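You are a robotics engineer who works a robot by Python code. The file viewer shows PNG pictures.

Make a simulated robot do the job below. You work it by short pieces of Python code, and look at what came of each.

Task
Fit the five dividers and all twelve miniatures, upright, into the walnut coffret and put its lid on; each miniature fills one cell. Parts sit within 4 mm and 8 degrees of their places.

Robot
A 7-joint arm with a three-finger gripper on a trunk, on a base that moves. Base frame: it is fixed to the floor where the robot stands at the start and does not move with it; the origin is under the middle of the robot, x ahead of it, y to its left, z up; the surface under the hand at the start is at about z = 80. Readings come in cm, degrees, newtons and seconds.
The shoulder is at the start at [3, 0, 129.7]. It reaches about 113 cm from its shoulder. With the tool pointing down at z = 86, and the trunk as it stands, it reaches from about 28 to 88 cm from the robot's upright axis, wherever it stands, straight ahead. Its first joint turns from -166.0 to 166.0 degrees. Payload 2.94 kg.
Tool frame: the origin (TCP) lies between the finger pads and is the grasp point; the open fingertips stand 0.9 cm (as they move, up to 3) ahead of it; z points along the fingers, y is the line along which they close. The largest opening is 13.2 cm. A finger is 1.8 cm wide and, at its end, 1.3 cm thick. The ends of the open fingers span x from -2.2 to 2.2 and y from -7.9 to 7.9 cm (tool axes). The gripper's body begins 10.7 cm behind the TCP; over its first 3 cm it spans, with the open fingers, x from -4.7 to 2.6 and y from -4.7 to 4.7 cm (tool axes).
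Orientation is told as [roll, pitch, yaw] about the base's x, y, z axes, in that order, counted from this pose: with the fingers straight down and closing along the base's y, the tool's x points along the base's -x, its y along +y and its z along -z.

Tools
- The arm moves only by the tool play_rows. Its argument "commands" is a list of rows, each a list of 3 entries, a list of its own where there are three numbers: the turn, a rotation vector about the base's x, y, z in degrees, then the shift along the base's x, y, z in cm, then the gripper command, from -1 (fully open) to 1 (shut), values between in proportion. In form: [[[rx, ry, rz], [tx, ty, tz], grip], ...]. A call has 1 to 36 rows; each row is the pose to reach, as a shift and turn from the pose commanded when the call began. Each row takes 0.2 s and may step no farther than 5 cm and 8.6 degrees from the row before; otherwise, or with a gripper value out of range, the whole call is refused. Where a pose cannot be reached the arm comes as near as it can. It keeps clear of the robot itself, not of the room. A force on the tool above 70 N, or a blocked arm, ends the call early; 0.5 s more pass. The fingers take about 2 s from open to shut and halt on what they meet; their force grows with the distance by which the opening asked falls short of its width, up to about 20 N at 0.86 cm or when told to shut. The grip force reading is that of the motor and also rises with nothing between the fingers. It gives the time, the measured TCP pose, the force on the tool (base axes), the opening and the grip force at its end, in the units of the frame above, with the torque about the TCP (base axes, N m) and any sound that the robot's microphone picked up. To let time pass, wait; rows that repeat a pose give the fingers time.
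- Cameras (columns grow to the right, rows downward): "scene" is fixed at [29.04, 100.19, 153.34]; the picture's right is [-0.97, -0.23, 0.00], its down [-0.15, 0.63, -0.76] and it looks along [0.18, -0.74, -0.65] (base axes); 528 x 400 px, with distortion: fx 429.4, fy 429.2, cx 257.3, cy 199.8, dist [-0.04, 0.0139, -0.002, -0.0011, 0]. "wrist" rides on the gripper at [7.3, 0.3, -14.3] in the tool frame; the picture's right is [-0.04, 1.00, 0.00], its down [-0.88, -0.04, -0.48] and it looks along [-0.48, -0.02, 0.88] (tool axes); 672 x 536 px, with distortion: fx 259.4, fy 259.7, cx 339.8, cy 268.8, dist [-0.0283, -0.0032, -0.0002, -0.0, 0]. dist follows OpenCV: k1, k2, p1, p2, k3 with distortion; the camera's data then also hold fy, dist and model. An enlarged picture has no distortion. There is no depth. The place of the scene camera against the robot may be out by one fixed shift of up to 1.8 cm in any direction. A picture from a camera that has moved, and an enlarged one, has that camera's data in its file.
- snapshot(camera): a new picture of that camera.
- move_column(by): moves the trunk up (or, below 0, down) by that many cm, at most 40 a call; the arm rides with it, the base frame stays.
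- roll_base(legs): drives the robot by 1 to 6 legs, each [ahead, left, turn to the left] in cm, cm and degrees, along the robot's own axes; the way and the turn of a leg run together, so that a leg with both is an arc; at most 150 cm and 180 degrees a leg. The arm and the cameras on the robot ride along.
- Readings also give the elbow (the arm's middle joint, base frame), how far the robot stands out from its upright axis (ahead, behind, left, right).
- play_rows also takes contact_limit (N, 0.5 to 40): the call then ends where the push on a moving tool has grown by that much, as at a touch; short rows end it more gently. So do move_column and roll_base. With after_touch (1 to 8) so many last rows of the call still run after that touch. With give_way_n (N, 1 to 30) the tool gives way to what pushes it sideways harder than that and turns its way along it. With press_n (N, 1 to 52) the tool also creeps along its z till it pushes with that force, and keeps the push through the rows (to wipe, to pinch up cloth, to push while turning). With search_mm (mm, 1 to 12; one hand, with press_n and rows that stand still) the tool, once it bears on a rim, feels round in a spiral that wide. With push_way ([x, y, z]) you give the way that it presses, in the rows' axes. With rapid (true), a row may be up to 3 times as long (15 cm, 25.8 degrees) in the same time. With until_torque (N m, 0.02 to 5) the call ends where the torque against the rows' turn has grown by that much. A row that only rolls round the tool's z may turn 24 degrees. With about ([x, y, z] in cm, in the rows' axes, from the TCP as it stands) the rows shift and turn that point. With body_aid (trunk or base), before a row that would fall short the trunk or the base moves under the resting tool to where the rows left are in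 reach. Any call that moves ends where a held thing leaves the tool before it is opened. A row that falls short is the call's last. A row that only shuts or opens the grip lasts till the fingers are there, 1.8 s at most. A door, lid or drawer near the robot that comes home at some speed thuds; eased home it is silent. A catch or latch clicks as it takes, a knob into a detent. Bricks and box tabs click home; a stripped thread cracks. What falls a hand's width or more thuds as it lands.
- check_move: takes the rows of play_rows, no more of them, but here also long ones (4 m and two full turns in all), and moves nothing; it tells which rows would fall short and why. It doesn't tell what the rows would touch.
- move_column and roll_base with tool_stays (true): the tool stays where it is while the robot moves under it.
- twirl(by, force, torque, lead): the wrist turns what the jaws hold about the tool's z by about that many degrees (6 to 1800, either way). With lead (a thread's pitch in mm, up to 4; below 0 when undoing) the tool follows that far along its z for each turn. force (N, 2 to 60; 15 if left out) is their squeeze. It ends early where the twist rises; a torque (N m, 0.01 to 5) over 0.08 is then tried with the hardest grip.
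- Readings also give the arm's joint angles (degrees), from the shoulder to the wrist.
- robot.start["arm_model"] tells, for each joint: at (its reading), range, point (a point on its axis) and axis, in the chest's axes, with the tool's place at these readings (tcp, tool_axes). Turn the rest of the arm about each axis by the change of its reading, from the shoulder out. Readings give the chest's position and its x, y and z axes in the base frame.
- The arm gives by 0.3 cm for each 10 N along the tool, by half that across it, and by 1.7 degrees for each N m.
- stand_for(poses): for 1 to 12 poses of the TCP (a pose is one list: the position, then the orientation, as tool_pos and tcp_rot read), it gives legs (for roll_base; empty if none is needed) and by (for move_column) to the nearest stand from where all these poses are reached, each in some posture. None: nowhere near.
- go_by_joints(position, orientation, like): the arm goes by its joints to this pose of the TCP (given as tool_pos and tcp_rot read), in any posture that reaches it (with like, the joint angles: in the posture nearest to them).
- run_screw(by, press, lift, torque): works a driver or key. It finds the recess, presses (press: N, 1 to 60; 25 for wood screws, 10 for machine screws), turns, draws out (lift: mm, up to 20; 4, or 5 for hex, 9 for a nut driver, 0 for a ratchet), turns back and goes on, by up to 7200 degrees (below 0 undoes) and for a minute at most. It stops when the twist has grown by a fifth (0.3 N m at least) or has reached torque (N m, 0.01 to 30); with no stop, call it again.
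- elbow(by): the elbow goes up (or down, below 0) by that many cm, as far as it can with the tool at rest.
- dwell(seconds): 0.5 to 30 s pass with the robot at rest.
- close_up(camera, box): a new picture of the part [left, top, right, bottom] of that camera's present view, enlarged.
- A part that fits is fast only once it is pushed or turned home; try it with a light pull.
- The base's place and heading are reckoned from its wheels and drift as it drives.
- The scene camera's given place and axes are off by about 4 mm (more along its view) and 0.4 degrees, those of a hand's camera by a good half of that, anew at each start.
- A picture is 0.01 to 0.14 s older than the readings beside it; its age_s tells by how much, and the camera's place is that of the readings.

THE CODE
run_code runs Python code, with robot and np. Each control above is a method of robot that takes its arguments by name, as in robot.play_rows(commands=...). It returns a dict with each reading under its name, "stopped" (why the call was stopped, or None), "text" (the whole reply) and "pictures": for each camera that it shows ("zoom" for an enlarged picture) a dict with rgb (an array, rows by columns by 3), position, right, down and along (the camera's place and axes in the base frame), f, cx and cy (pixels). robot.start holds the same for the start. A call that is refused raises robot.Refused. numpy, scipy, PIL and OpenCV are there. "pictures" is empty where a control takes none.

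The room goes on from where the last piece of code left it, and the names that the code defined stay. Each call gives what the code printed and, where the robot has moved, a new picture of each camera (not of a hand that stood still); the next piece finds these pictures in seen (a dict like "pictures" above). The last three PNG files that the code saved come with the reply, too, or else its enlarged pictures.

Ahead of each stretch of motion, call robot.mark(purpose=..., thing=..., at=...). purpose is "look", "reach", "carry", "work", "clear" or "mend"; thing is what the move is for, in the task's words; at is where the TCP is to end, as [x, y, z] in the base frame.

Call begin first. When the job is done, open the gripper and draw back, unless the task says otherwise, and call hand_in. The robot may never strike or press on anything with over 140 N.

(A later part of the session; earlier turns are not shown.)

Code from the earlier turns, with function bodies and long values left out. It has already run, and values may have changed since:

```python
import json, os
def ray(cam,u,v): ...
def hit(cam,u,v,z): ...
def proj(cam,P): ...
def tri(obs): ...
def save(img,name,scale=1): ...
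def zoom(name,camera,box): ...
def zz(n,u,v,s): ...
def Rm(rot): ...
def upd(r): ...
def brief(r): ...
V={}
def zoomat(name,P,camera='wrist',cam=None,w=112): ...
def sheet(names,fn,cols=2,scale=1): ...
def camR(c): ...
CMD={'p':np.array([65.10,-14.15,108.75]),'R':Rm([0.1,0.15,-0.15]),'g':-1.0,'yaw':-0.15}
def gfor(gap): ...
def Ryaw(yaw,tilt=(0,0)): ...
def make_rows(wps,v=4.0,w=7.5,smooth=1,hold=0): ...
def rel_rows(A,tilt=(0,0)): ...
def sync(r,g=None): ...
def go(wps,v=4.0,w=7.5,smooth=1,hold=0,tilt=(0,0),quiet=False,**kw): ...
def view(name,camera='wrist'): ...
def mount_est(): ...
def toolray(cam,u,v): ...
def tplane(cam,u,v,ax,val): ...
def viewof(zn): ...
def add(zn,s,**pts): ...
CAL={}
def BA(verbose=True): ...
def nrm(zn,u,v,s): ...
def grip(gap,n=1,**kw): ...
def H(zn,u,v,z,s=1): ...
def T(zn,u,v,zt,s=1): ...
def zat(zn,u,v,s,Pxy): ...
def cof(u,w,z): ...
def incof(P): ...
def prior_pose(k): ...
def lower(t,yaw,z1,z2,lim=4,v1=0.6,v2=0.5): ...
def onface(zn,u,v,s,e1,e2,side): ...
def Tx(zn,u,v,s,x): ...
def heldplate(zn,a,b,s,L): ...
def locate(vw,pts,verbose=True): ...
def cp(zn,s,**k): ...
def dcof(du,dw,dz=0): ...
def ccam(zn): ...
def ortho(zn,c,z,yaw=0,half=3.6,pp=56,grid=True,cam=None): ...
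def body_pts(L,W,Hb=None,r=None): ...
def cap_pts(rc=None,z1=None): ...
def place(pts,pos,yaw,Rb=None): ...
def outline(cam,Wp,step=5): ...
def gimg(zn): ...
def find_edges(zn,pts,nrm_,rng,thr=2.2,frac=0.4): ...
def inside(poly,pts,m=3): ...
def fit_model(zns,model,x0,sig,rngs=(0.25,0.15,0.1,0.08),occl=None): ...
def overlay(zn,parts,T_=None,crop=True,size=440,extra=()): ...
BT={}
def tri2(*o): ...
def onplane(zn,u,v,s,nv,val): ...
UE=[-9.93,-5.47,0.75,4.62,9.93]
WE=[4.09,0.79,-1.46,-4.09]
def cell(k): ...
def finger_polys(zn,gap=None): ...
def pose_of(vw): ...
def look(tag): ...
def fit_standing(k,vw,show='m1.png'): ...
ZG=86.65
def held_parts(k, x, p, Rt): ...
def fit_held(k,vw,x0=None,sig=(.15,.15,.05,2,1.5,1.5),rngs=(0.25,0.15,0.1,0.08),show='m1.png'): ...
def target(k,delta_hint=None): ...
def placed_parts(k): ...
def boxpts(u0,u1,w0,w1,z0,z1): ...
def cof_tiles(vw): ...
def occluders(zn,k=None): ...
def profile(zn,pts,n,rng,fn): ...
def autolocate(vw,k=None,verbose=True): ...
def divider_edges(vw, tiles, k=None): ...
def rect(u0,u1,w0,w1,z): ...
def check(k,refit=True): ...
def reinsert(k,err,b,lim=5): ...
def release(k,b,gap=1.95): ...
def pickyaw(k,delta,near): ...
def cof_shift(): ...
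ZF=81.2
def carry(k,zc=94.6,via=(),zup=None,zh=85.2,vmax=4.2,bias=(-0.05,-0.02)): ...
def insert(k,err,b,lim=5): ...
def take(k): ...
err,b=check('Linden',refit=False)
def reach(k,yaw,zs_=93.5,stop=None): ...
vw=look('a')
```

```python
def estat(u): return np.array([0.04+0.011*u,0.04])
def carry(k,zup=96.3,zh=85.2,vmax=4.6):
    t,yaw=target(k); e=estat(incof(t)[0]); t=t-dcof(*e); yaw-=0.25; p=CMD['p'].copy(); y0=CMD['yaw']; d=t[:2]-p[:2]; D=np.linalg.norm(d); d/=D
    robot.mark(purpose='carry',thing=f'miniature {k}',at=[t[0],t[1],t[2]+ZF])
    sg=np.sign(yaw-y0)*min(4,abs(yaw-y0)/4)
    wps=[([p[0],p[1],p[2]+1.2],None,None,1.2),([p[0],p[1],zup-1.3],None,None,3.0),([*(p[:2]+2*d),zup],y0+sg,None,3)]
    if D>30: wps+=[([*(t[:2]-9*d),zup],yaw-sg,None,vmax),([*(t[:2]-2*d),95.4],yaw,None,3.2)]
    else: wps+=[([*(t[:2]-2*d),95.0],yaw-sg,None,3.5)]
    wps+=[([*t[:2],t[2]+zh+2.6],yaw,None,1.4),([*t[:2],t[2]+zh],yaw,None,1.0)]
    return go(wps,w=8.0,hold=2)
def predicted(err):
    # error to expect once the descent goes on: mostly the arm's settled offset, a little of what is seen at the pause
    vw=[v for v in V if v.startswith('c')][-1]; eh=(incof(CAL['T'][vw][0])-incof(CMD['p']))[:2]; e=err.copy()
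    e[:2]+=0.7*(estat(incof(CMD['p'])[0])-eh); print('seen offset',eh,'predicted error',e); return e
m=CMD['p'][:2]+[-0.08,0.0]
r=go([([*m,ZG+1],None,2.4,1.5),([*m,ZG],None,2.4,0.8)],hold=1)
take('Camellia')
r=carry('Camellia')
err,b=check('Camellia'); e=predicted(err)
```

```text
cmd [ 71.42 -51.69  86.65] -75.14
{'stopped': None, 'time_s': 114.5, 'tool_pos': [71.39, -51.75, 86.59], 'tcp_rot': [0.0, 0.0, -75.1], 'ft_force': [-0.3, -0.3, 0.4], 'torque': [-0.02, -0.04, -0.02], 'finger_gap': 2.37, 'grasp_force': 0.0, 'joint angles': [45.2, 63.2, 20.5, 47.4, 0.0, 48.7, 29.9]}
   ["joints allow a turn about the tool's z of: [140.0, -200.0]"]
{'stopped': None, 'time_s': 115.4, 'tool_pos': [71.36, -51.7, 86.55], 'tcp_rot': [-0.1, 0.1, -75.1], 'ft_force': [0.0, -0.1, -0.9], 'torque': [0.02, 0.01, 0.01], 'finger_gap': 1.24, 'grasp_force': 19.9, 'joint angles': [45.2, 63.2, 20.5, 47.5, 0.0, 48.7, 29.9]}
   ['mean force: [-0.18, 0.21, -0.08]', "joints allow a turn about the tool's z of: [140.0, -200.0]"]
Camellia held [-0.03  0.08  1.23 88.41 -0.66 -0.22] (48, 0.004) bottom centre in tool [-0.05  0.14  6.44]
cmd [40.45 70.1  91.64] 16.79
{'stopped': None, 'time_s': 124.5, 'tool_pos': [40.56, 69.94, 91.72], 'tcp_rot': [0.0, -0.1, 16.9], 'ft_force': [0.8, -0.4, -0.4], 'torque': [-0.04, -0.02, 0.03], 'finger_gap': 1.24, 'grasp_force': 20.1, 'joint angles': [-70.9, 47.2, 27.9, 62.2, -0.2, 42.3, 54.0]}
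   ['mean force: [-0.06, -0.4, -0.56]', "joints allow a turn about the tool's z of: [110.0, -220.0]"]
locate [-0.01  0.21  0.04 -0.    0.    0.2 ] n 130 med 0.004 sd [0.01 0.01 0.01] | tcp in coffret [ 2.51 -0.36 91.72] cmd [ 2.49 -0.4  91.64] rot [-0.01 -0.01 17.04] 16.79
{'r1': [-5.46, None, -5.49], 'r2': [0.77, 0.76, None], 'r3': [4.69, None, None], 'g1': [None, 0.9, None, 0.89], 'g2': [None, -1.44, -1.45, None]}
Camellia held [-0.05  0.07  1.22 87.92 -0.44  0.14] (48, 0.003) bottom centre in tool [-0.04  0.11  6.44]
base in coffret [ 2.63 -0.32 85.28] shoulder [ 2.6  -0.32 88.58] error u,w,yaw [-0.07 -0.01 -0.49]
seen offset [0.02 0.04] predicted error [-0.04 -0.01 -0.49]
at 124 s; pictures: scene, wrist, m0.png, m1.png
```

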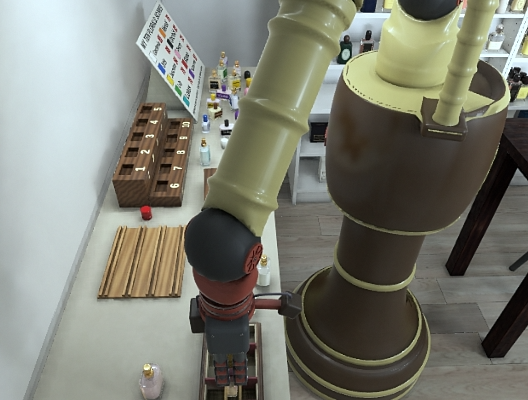

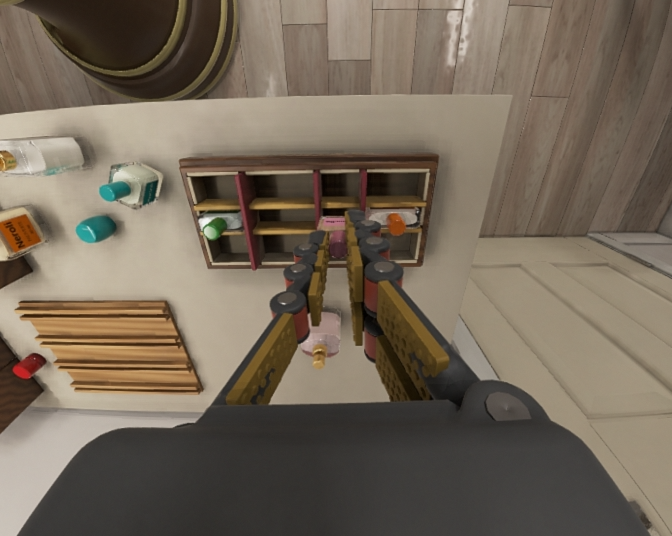

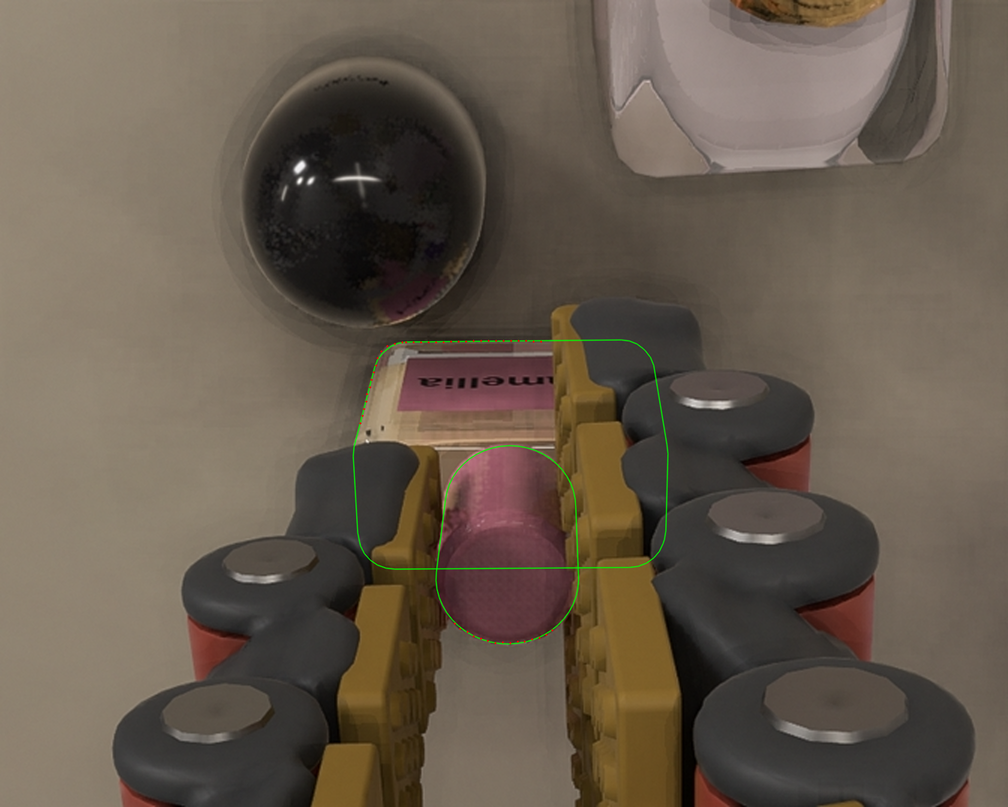

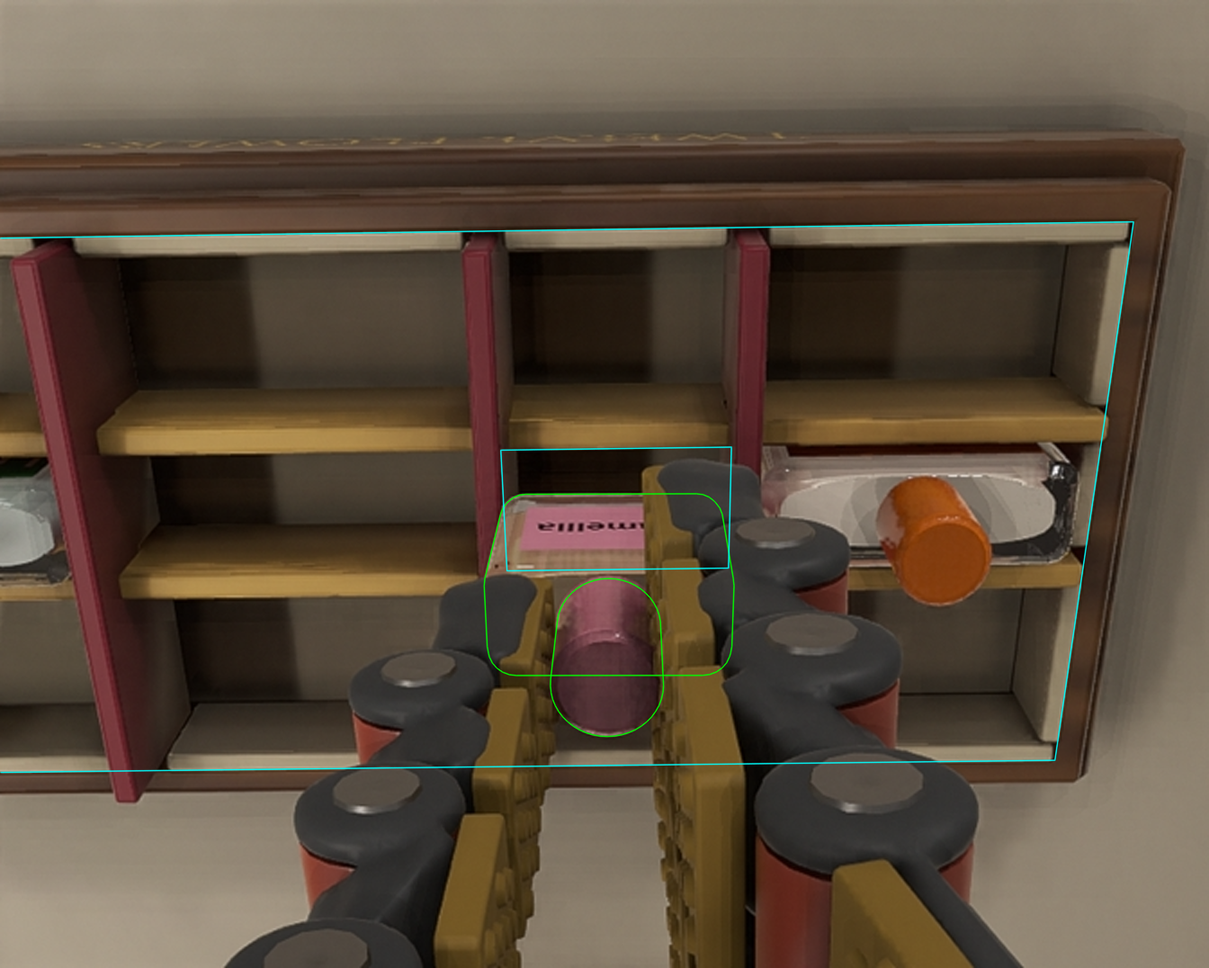

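```python
def seat(k,e,b):
    ok=insert(k,e,b); err,b=check(k,refit=False); os.replace('m1.png','seat.png'); return ok and abs(b[2]-ZF)<0.25,err,b
ok,err,b=seat('Camellia',e,b)
if ok:
    release('Camellia',b)
    r=reach('Hyacinth',pickyaw('Hyacinth',-22,60),zs_=92)
    vw=look('a'); x,im=fit_standing('Hyacinth',vw); cof_shift()
```

```text
cmd [40.44 70.29 87.63] 17.5
{'stopped': "stopped in row 12: the force on the tool changed by as much as was asked; the commanded pose now lies on the row's line, as far along as the tool got", 'time_s': 127.4, 'tool_pos': [40.44, 70.29, 87.63], 'tcp_rot': [-0.2, -0.1, 17.5], 'ft_force': [-0.4, 0.2, 0.9], 'torque': [0.03, 0.01, 0.01], 'finger_gap': 1.24, 'grasp_force': 19.6, 'joint angles': [-71.0, 51.6, 28.0, 59.6, -0.1, 40.6, 53.5]}
   ["joints allow a turn about the tool's z of: [110.0, -220.0]", "stopped in row 12: the force on the tool changed by as much as was asked; the commanded pose now lies on the row's line, as far along as the tool got"]
expected floor at 87.57 stopped at 87.63
locate [ 0.03  0.09  0.01 -0.    0.02  0.13] n 108 med 0.005 sd [0.01 0.01 0.01] | tcp in coffret [ 2.69 -0.34 87.64] cmd [ 2.54 -0.39 87.63] rot [-0.13  0.01 17.54] 17.29
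{'r1': [-5.45, None, -5.48], 'r2': [0.77, None, None], 'r3': [4.69, None, None], 'g1': [None, 0.89, None, None], 'g2': [None, -1.44, None, None]}
base in coffret [ 2.79 -0.31 81.2 ] shoulder [ 2.77 -0.3  84.5 ] error u,w,yaw [0.09 0.   0.01]
{'stopped': None, 'time_s': 128.2, 'tool_pos': [40.47, 70.28, 87.62], 'tcp_rot': [-0.2, 0.0, 17.5], 'ft_force': [0.6, -0.6, 0.3], 'torque': [-0.03, -0.02, -0.01], 'finger_gap': 1.92, 'grasp_force': 0.0, 'joint angles': [-70.9, 51.6, 28.0, 59.5, -0.1, 40.6, 53.5]}
   ['mean force: [0.03, -0.03, 0.05]', "joints allow a turn about the tool's z of: [110.0, -220.0]"]
cmd [42.57 51.35 86.65] 52.97
{'stopped': None, 'time_s': 131.0, 'tool_pos': [42.48, 51.23, 86.54], 'tcp_rot': [-0.2, 0.1, 53.0], 'ft_force': [0.1, -0.2, 0.4], 'torque': [0.01, 0.03, 0.01], 'finger_gap': 2.33, 'grasp_force': 0.1, 'joint angles': [-62.5, 32.6, 41.7, 83.6, -0.5, 21.9, 9.8]}
   ["joints allow a turn about the tool's z of: [160.0, -180.0]"]
Hyacinth standing [ 42.58  51.27 -14.6 ] change [ 0.01 -0.09  0.44] (105, 0.012) in tool [ 0.02 -0.05  1.14]
coffret shift (u,w) at its two near corners [[-0.0, 0.01], [0.02, 0.01]]
at 131 s; pictures: scene, wrist, seat.png, m1.png
```

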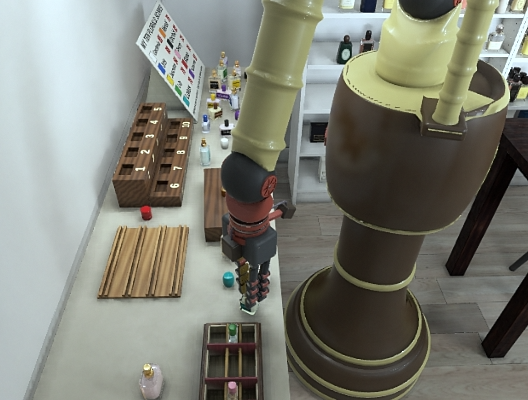

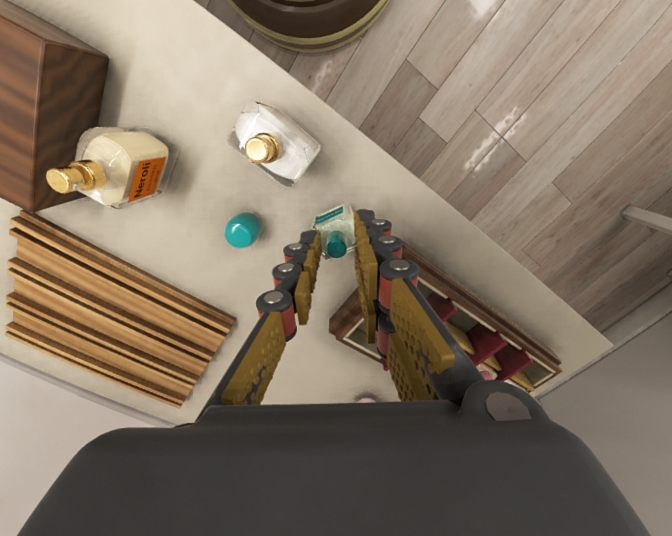

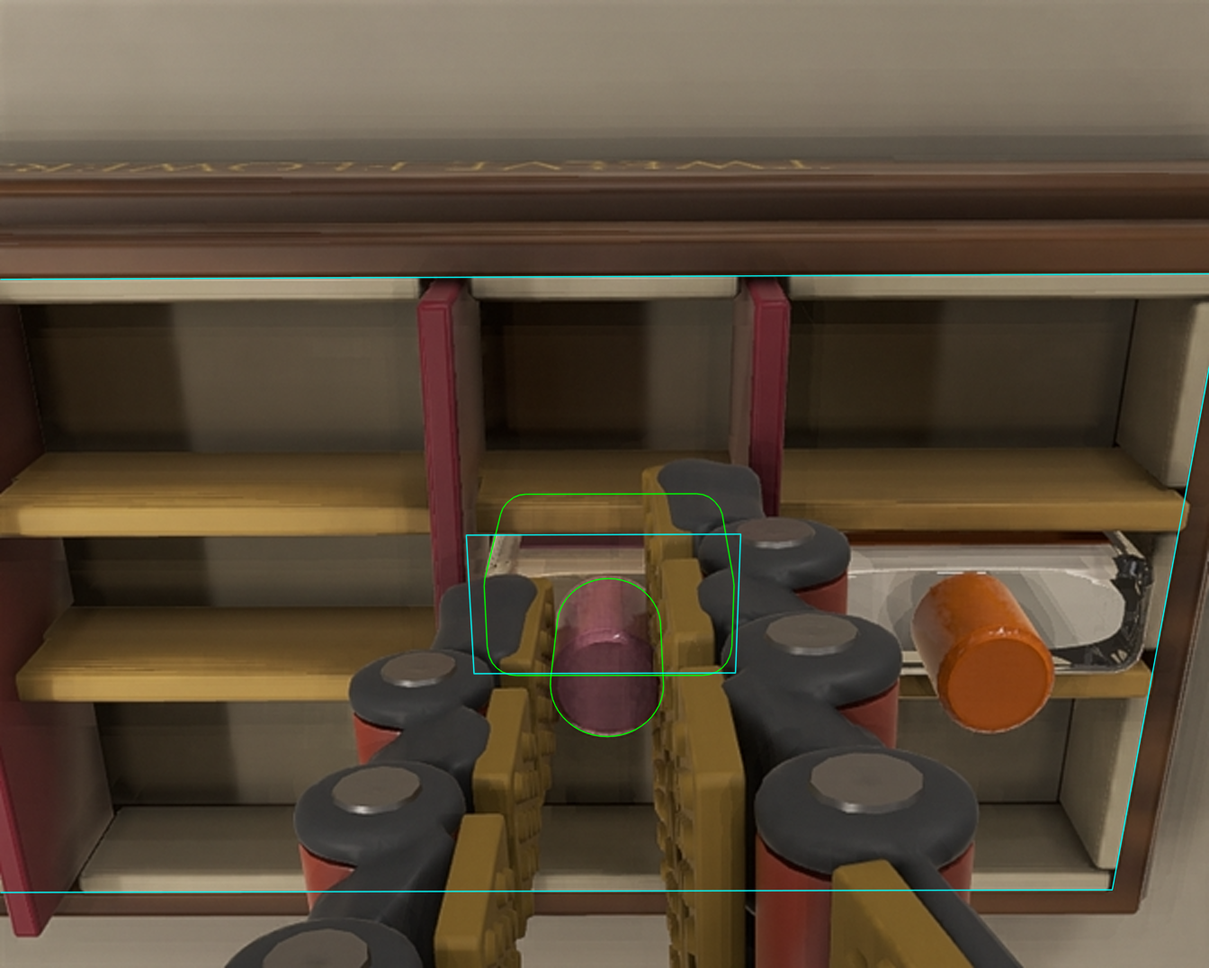

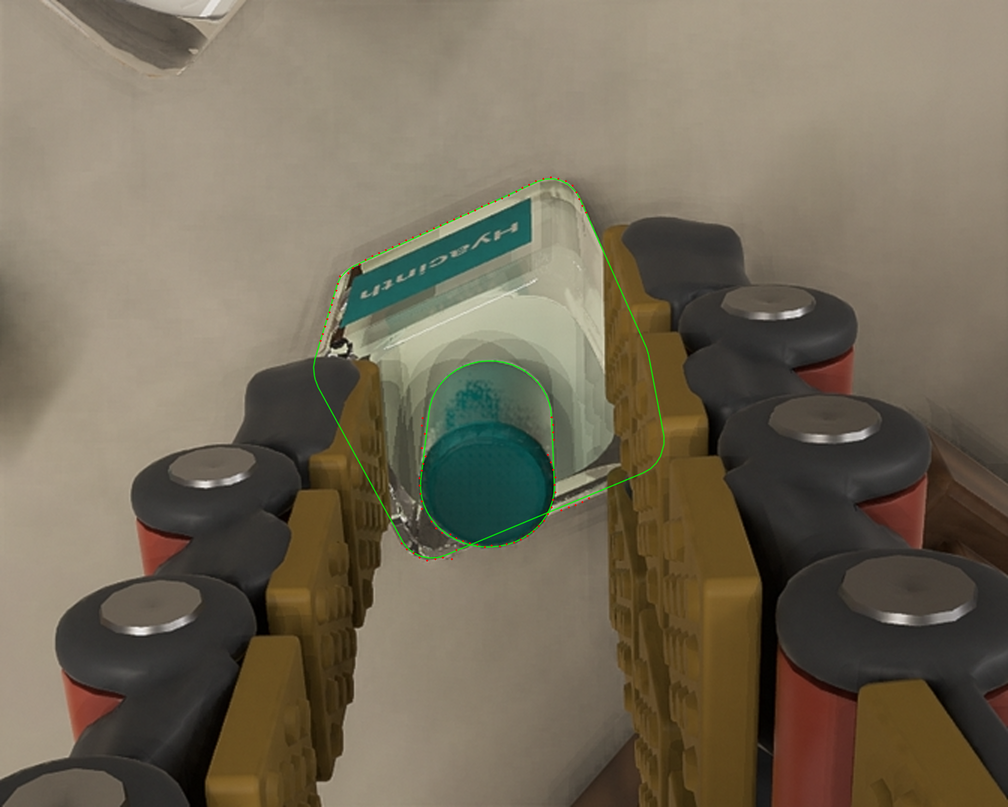

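```python
UE[1:4]=[-5.46,0.78,4.64]; WE[1:3]=[0.85,-1.44]
def estat(u): return np.array([0.055+0.012*u,0.045])
take('Hyacinth')
r=carry('Hyacinth',zup=94.8)
err,b=check('Hyacinth'); e=predicted(err)
```

```text
{'stopped': None, 'time_s': 132.2, 'tool_pos': [42.43, 51.21, 86.57], 'tcp_rot': [-0.2, 0.2, 53.0], 'ft_force': [-0.2, -0.2, -0.4], 'torque': [0.02, -0.03, -0.02], 'finger_gap': 1.2, 'grasp_force': 19.7, 'joint angles': [-62.5, 32.6, 41.7, 83.6, -0.4, 21.9, 9.8]}
   ['mean force: [0.15, 0.31, 0.09]', "joints allow a turn about the tool's z of: [160.0, -180.0]"]
Hyacinth held [ -0.08   0.09   1.14 -68.55   0.06  -0.11] (66, 0.006) bottom centre in tool [-0.09  0.09  6.36]
cmd [43.12 70.92 91.56] -6.25
{'stopped': None, 'time_s': 136.0, 'tool_pos': [43.18, 70.93, 91.6], 'tcp_rot': [-0.2, 0.0, -6.4], 'ft_force': [0.1, 0.0, -0.6], 'torque': [-0.02, 0.0, 0.01], 'finger_gap': 1.2, 'grasp_force': 19.4, 'joint angles': [-69.2, 49.9, 26.3, 59.0, -0.1, 44.4, 75.5]}
   ['mean force: [0.43, -0.07, -0.85]', "joints allow a turn about the tool's z of: [90.0, -240.0]"]
locate [-0.    0.07 -0.04  0.01  0.    0.16] n 171 med 0.002 sd [0.01 0.01 0.01] | tcp in coffret [ 2.61  2.32 91.55] cmd [ 2.57  2.39 91.56] rot [-0.14  0.02 -6.27] -6.25
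{'r1': [-5.44, None, -5.48], 'r2': [0.79, 0.78, None], 'r3': [4.62, None, 4.62], 'g1': [0.91, 0.9, 0.9, 0.9], 'g2': [None, -1.43, None, None]}
Hyacinth held [ -0.06   0.09   1.14 -68.58   0.04  -0.23] (66, 0.002) bottom centre in tool [-0.08  0.08  6.36]
base in coffret [ 2.65  2.42 85.19] shoulder [ 2.66  2.41 88.49] error u,w,yaw [-0.06 -0.13 -0.3 ]
seen offset [ 0.04 -0.07] predicted error [-0.03 -0.05 -0.3 ]
at 136 s; pictures: scene, wrist, m0.png, m1.png
```

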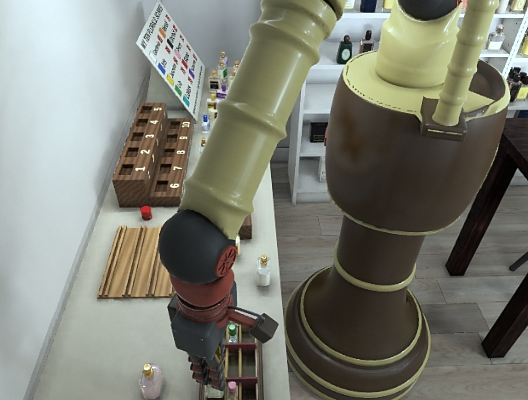

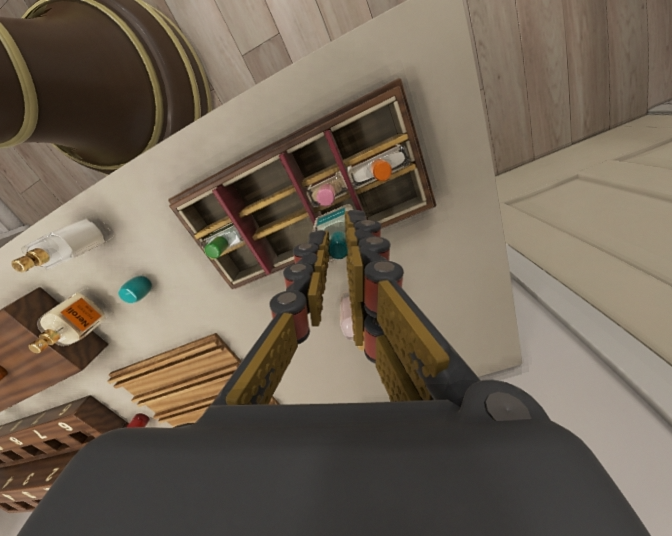

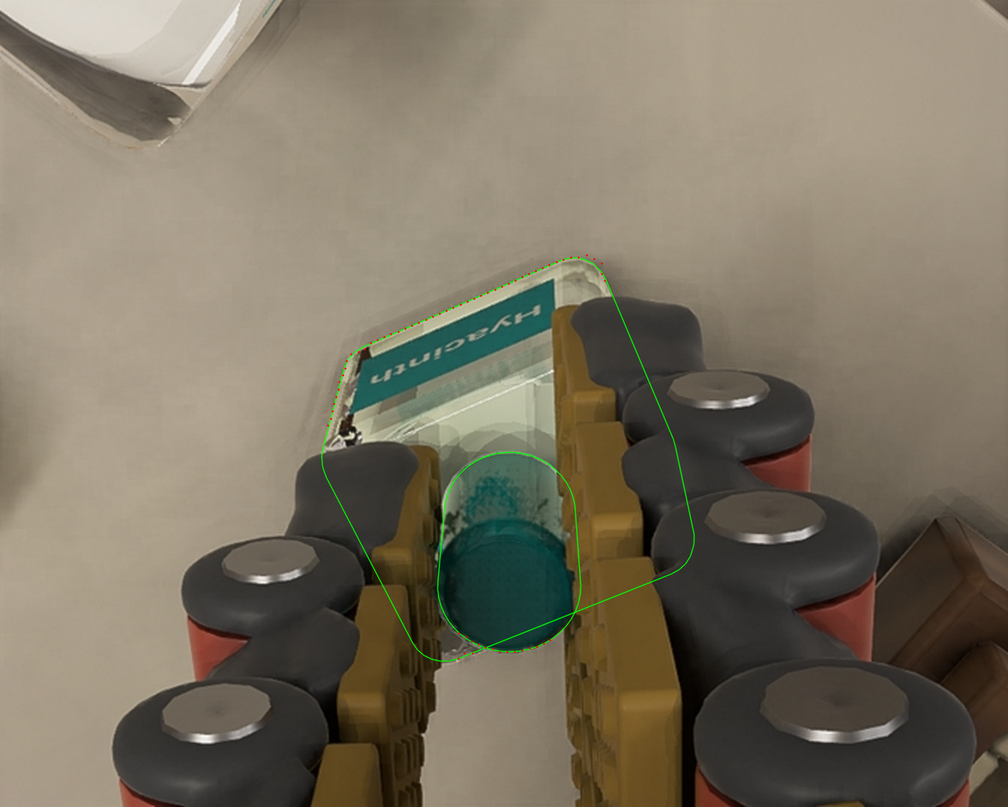

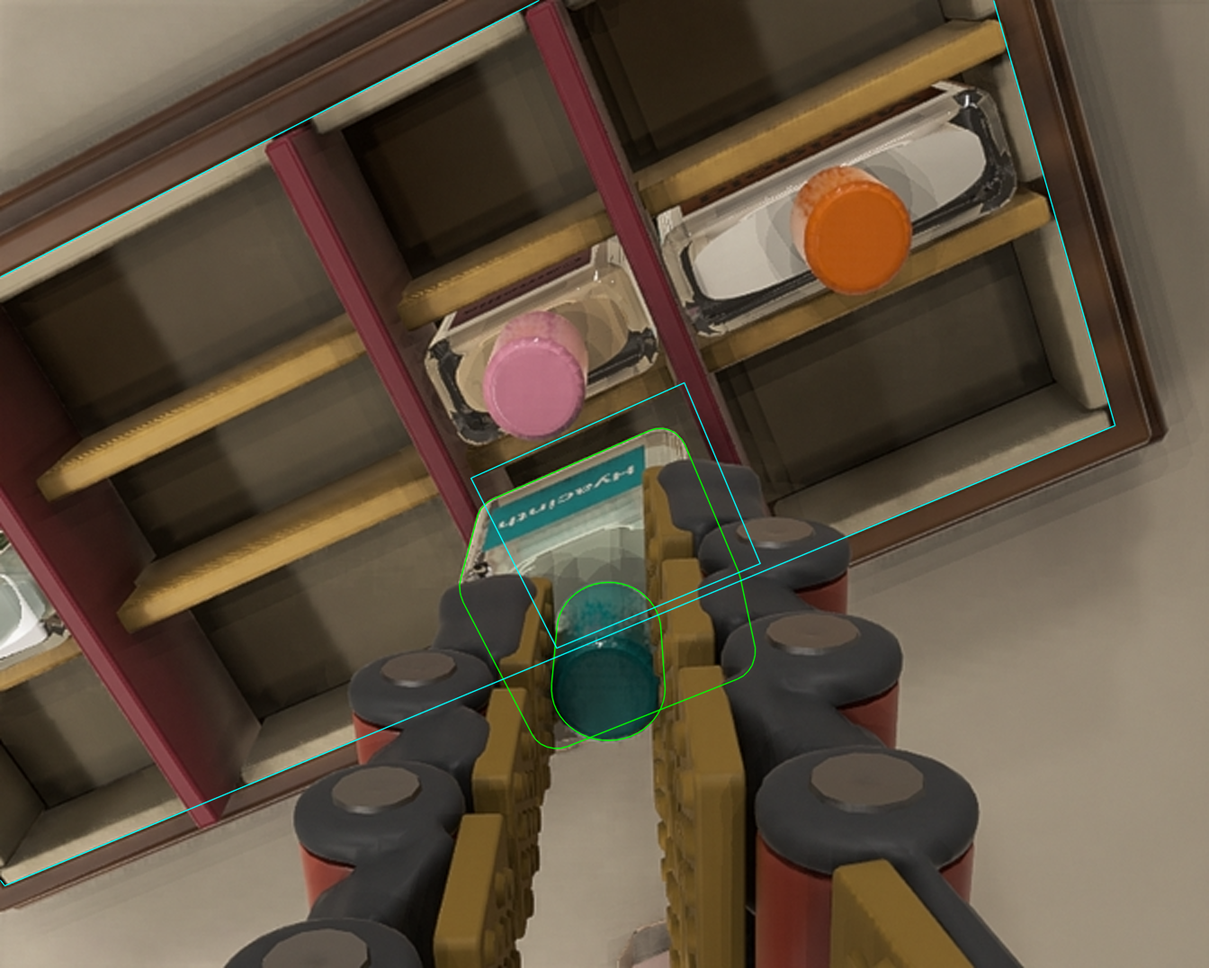

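```python
WE[1]=0.89; e[1]-=0.02
ok,err,b=seat('Hyacinth',e,b)
if ok:
    release('Hyacinth',b)
    r=reach('Magnolia',pickyaw('Magnolia',0,-60))
    vw=look('a'); x,im=fit_standing('Magnolia',vw); cof_shift()
```

```text
cmd [43.12 70.96 87.58] -5.8
{'stopped': "stopped in row 12: the force on the tool changed by as much as was asked; the commanded pose now lies on the row's line, as far along as the tool got", 'time_s': 138.9, 'tool_pos': [43.12, 70.96, 87.58], 'tcp_rot': [-0.2, 0.0, -5.8], 'ft_force': [-0.7, -0.3, -0.1], 'torque': [-0.02, 0.02, 0.01], 'finger_gap': 1.2, 'grasp_force': 20.3, 'joint angles': [-69.1, 54.4, 26.2, 56.2, 0.1, 43.1, 74.8]}
   ["joints allow a turn about the tool's z of: [90.0, -240.0]", "stopped in row 12: the force on the tool changed by as much as was asked; the commanded pose now lies on the row's line, as far along as the tool got"]
expected floor at 87.57 stopped at 87.58
locate [ 0.07  0.1   0.03 -0.01  0.01  0.15] n 149 med 0.002 sd [0.01 0.01 0.01] | tcp in coffret [ 2.77  2.53 87.62] cmd [ 2.6   2.46 87.58] rot [-0.16  0.15 -5.72] -5.95
{'r1': [-5.44, None, -5.47], 'r2': [0.78, 0.78, None], 'r3': [4.61, None, None], 'g1': [0.9, 0.9, None, 0.9], 'g2': [None, -1.43, None, None]}
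base in coffret [ 2.81  2.62 81.26] shoulder [ 2.82  2.62 84.56] error u,w,yaw [0.1  0.05 0.25]
{'stopped': None, 'time_s': 139.6, 'tool_pos': [43.07, 71.06, 87.61], 'tcp_rot': [-0.3, 0.1, -5.8], 'ft_force': [-0.4, -0.5, -1.0], 'torque': [-0.01, 0.01, 0.0], 'finger_gap': 1.9, 'grasp_force': 0.1, 'joint angles': [-69.1, 54.3, 26.2, 56.3, 0.1, 43.1, 74.8]}
   ['mean force: [-0.26, 0.05, 0.32]', "joints allow a turn about the tool's z of: [90.0, -240.0]"]
cmd [55.05  7.69 86.65] -63.99
{'stopped': None, 'time_s': 144.6, 'tool_pos': [55.09, 7.57, 86.58], 'tcp_rot': [-0.3, 0.0, -63.8], 'ft_force': [0.3, 0.0, 0.1], 'torque': [-0.02, 0.03, 0.03], 'finger_gap': 2.37, 'grasp_force': 0.0, 'joint angles': [-7.0, 18.1, 52.7, 103.0, -0.9, 6.2, 71.6]}
   ["joints allow a turn about the tool's z of: [100.0, -360.0]"]
Magnolia standing [54.97  7.67 25.24] change [-0.09 -0.02 -0.77] (106, 0.013) in tool [0.06 0.02 1.25]
coffret shift (u,w) at its two near corners [[-0.01, 0.02], [0.0, 0.0]]
at 145 s; pictures: scene, wrist, seat.png, m1.png
```

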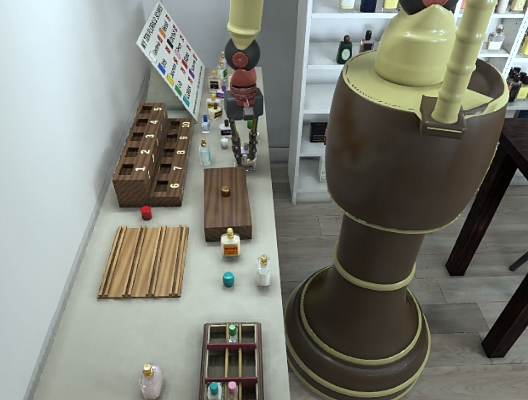

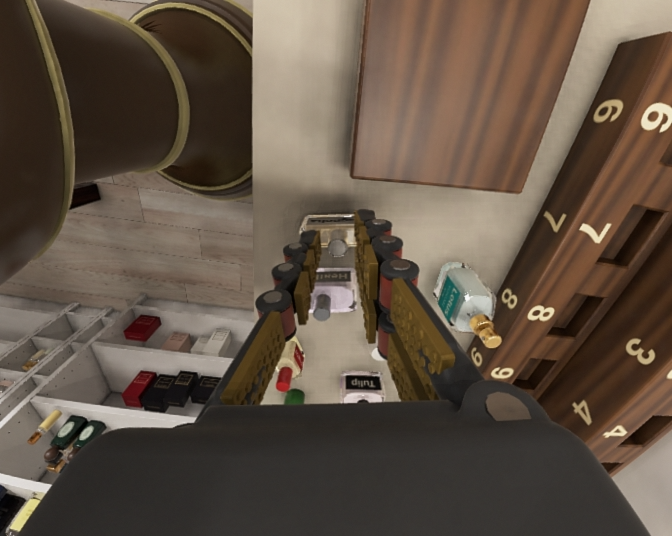

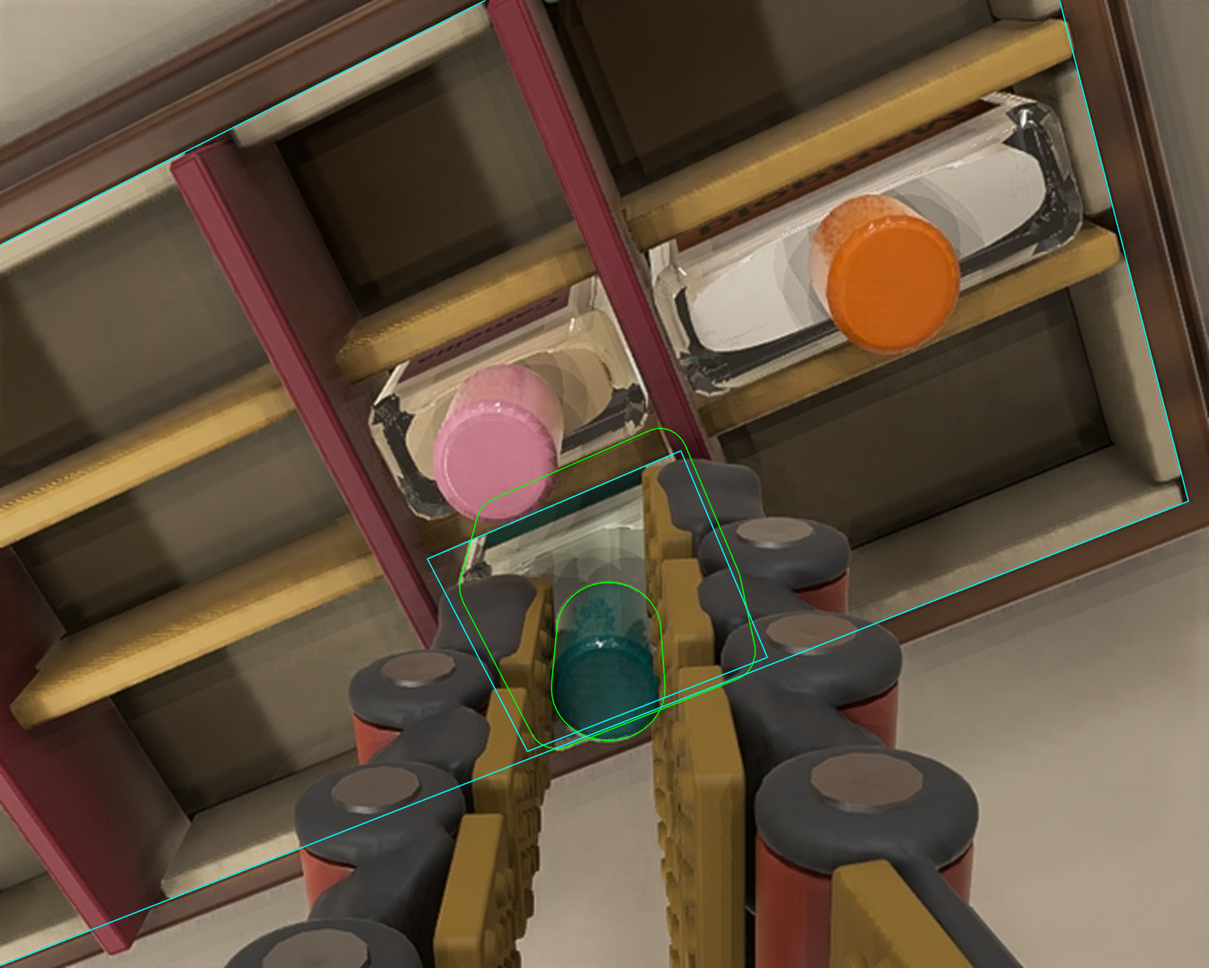

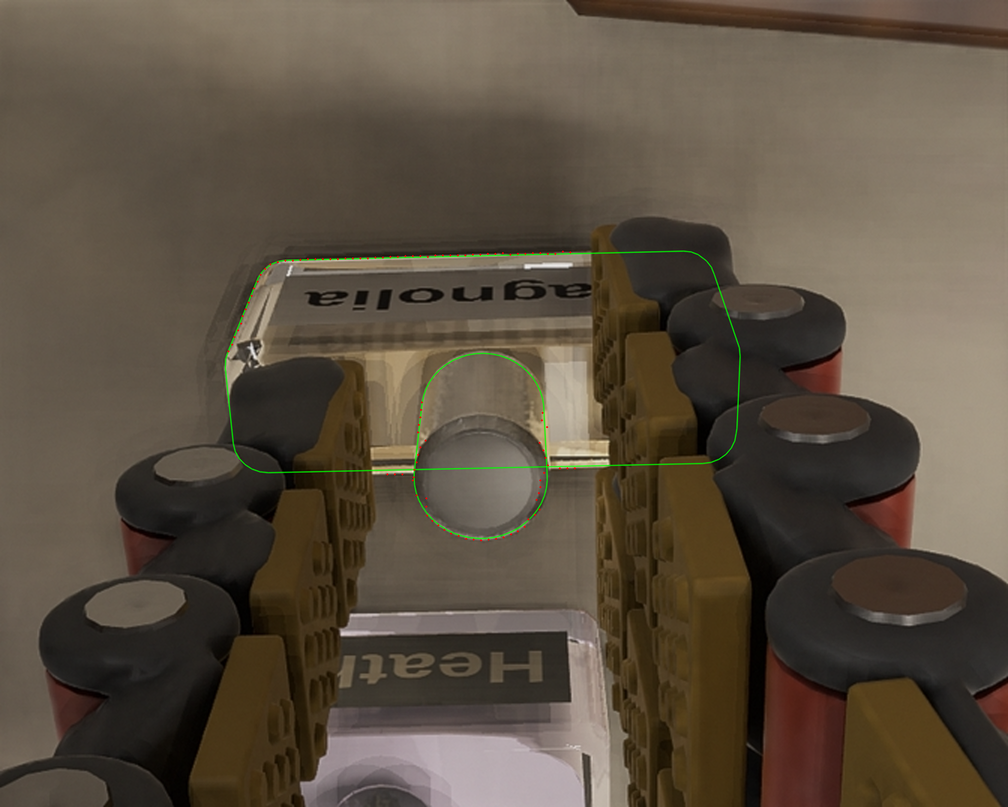

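```python
def estat(u): return np.array([0.075+0.013*u,0.055])
zoomat('lid_end',(440,130),cam=V[vw],w=260); VLID1=vw
take('Magnolia')
r=carry('Magnolia')
err,b=check('Magnolia'); e=predicted(err)
```

```text
{'stopped': None, 'time_s': 145.8, 'tool_pos': [55.08, 7.69, 86.69], 'tcp_rot': [-0.3, -0.1, -63.9], 'ft_force': [0.8, 0.3, -0.5], 'torque': [0.0, -0.02, 0.0], 'finger_gap': 1.19, 'grasp_force': 19.7, 'joint angles': [-7.1, 18.1, 52.7, 103.0, -1.3, 6.4, 72.0]}
   ['mean force: [0.14, -0.02, -0.29]', "joints allow a turn about the tool's z of: [100.0, -360.0]"]
Magnolia held [-0.    0.07  1.27 90.04 -0.39  0.36] (68, 0.002) bottom centre in tool [0.03 0.11 6.49]
cmd [41.88 65.32 91.69] 15.16
{'stopped': None, 'time_s': 151.3, 'tool_pos': [41.77, 65.31, 91.74], 'tcp_rot': [-0.2, -0.1, 15.3], 'ft_force': [-0.1, -1.0, -1.9], 'torque': [0.0, -0.01, 0.04], 'finger_gap': 1.19, 'grasp_force': 19.9, 'joint angles': [-68.6, 41.5, 31.4, 68.8, -0.3, 38.0, 53.4]}
   ['mean force: [0.44, 0.01, -0.47]', "joints allow a turn about the tool's z of: [110.0, -220.0]"]
locate [ 0.06  0.09  0.07 -0.    0.    0.16] n 129 med 0.004 sd [0.01 0.01 0.01] | tcp in coffret [-2.43 -0.37 91.82] cmd [-2.49 -0.3  91.69] rot [-0.2  -0.04 15.49] 15.16
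{'r1': [-5.48, None, None], 'r2': [0.83, None, None], 'r3': [4.66, None, 4.64], 'g1': [0.9, None, None, 0.89], 'g2': [None, -1.45, None, None]}
Magnolia held [-0.    0.08  1.26 90.02 -0.24  0.44] (68, 0.003) bottom centre in tool [0.04 0.1  6.48]
base in coffret [-2.35 -0.4  85.34] shoulder [-2.35 -0.38 88.64] error u,w,yaw [-0.01 -0.13  0.05]
seen offset [ 0.06 -0.07] predicted error [-0.03 -0.04  0.05]
at 151 s; pictures: scene, wrist, m0.png, m1.png
```

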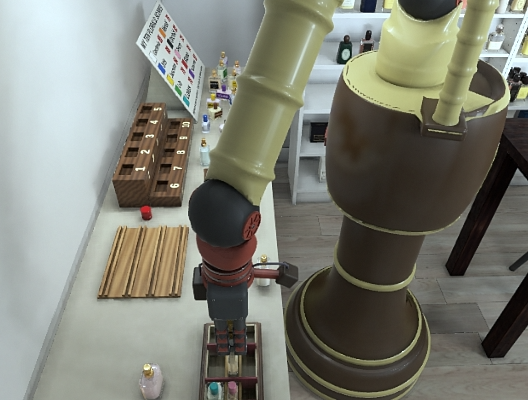

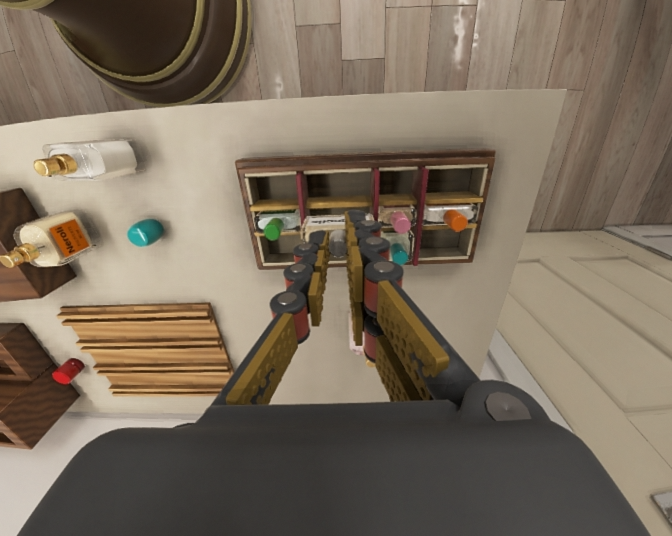

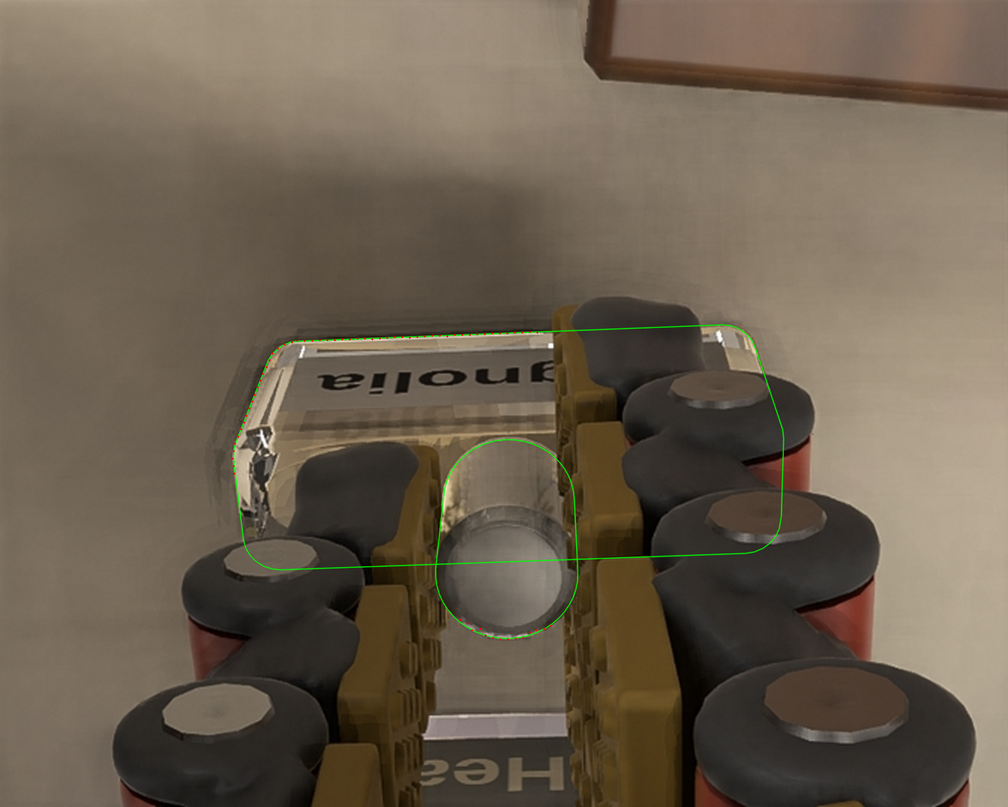

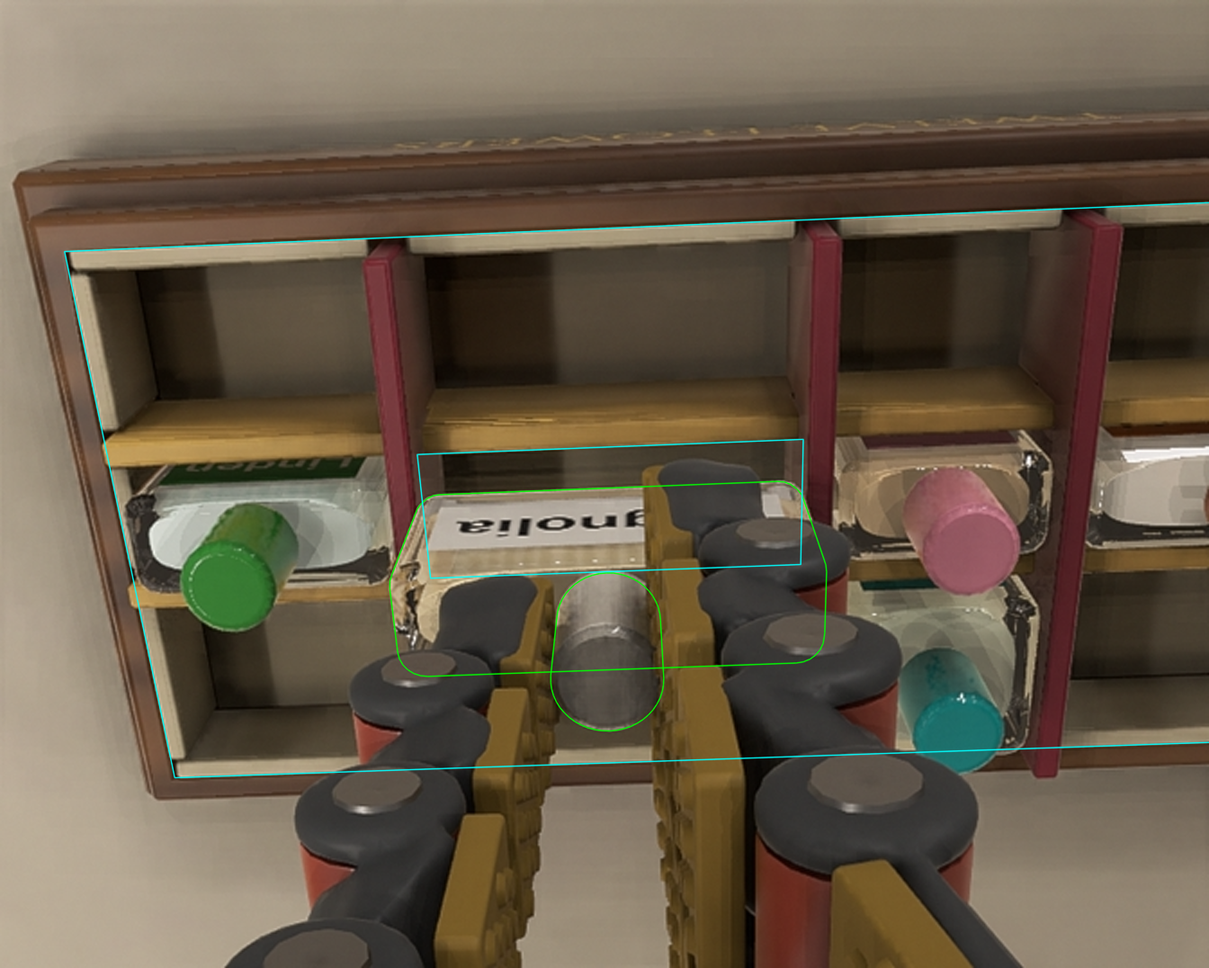

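```python
ok,err,b=seat('Magnolia',e,b)
if ok:
    release('Magnolia',b)
    r=reach('Heather',pickyaw('Heather',-22,-80))
    vw=look('a'); x,im=fit_standing('Heather',vw); cof_shift()
```

```text
cmd [41.98 65.3  87.64] 15.3
{'stopped': "stopped in row 12: the force on the tool changed by as much as was asked; the commanded pose now lies on the row's line, as far along as the tool got", 'time_s': 154.3, 'tool_pos': [41.98, 65.3, 87.64], 'tcp_rot': [-0.2, -0.1, 15.3], 'ft_force': [-0.4, 0.0, 0.8], 'torque': [-0.02, -0.04, 0.01], 'finger_gap': 1.19, 'grasp_force': 20.2, 'joint angles': [-68.4, 45.8, 31.8, 66.2, -0.3, 35.9, 53.3]}
   ["joints allow a turn about the tool's z of: [120.0, -220.0]", "stopped in row 12: the force on the tool changed by as much as was asked; the commanded pose now lies on the row's line, as far along as the tool got"]
expected floor at 87.55 stopped at 87.64
locate [ 0.03  0.13  0.11 -0.    0.02  0.24] n 113 med 0.003 sd [0.01 0.01 0.01] | tcp in coffret [-2.41 -0.15 87.72] cmd [-2.47 -0.26 87.64] rot [-0.23 -0.02 15.44] 15.11
{'r1': [-5.48, None, None], 'r2': [0.83, None, None], 'r3': [4.66, None, 4.65], 'g1': [0.9, None, None, 0.9], 'g2': [None, None, None, None]}
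base in coffret [-2.34 -0.19 81.24] shoulder [-2.34 -0.17 84.54] error u,w,yaw [0.   0.08 0.01]
{'stopped': None, 'time_s': 155.1, 'tool_pos': [42.01, 65.28, 87.64], 'tcp_rot': [-0.2, 0.0, 15.3], 'ft_force': [-0.8, 0.1, 0.4], 'torque': [0.01, -0.01, 0.01], 'finger_gap': 1.92, 'grasp_force': 0.0, 'joint angles': [-68.4, 45.9, 31.8, 66.2, -0.3, 35.9, 53.2]}
   ['mean force: [-0.06, 0.24, -0.18]', "joints allow a turn about the tool's z of: [120.0, -220.0]"]
cmd [56.15  2.09 86.65] -86.29
{'stopped': None, 'time_s': 159.8, 'tool_pos': [56.19, 2.03, 86.59], 'tcp_rot': [0.0, -0.1, -86.2], 'ft_force': [-0.1, -0.6, 0.2], 'torque': [0.01, 0.03, 0.0], 'finger_gap': 2.35, 'grasp_force': 0.1, 'joint angles': [1.2, 18.6, 52.2, 102.3, -1.6, 6.7, 86.5]}
   ["joints allow a turn about the tool's z of: [250.0, -360.0]"]
Heather standing [56.13  2.1  26.18] change [-0.03  0.01  0.48] (128, 0.012) in tool [0.   0.01 1.29]
coffret shift (u,w) at its two near corners [[-0.0, 0.02], [0.0, 0.01]]
at 160 s; pictures: scene, wrist, seat.png, m1.png
```

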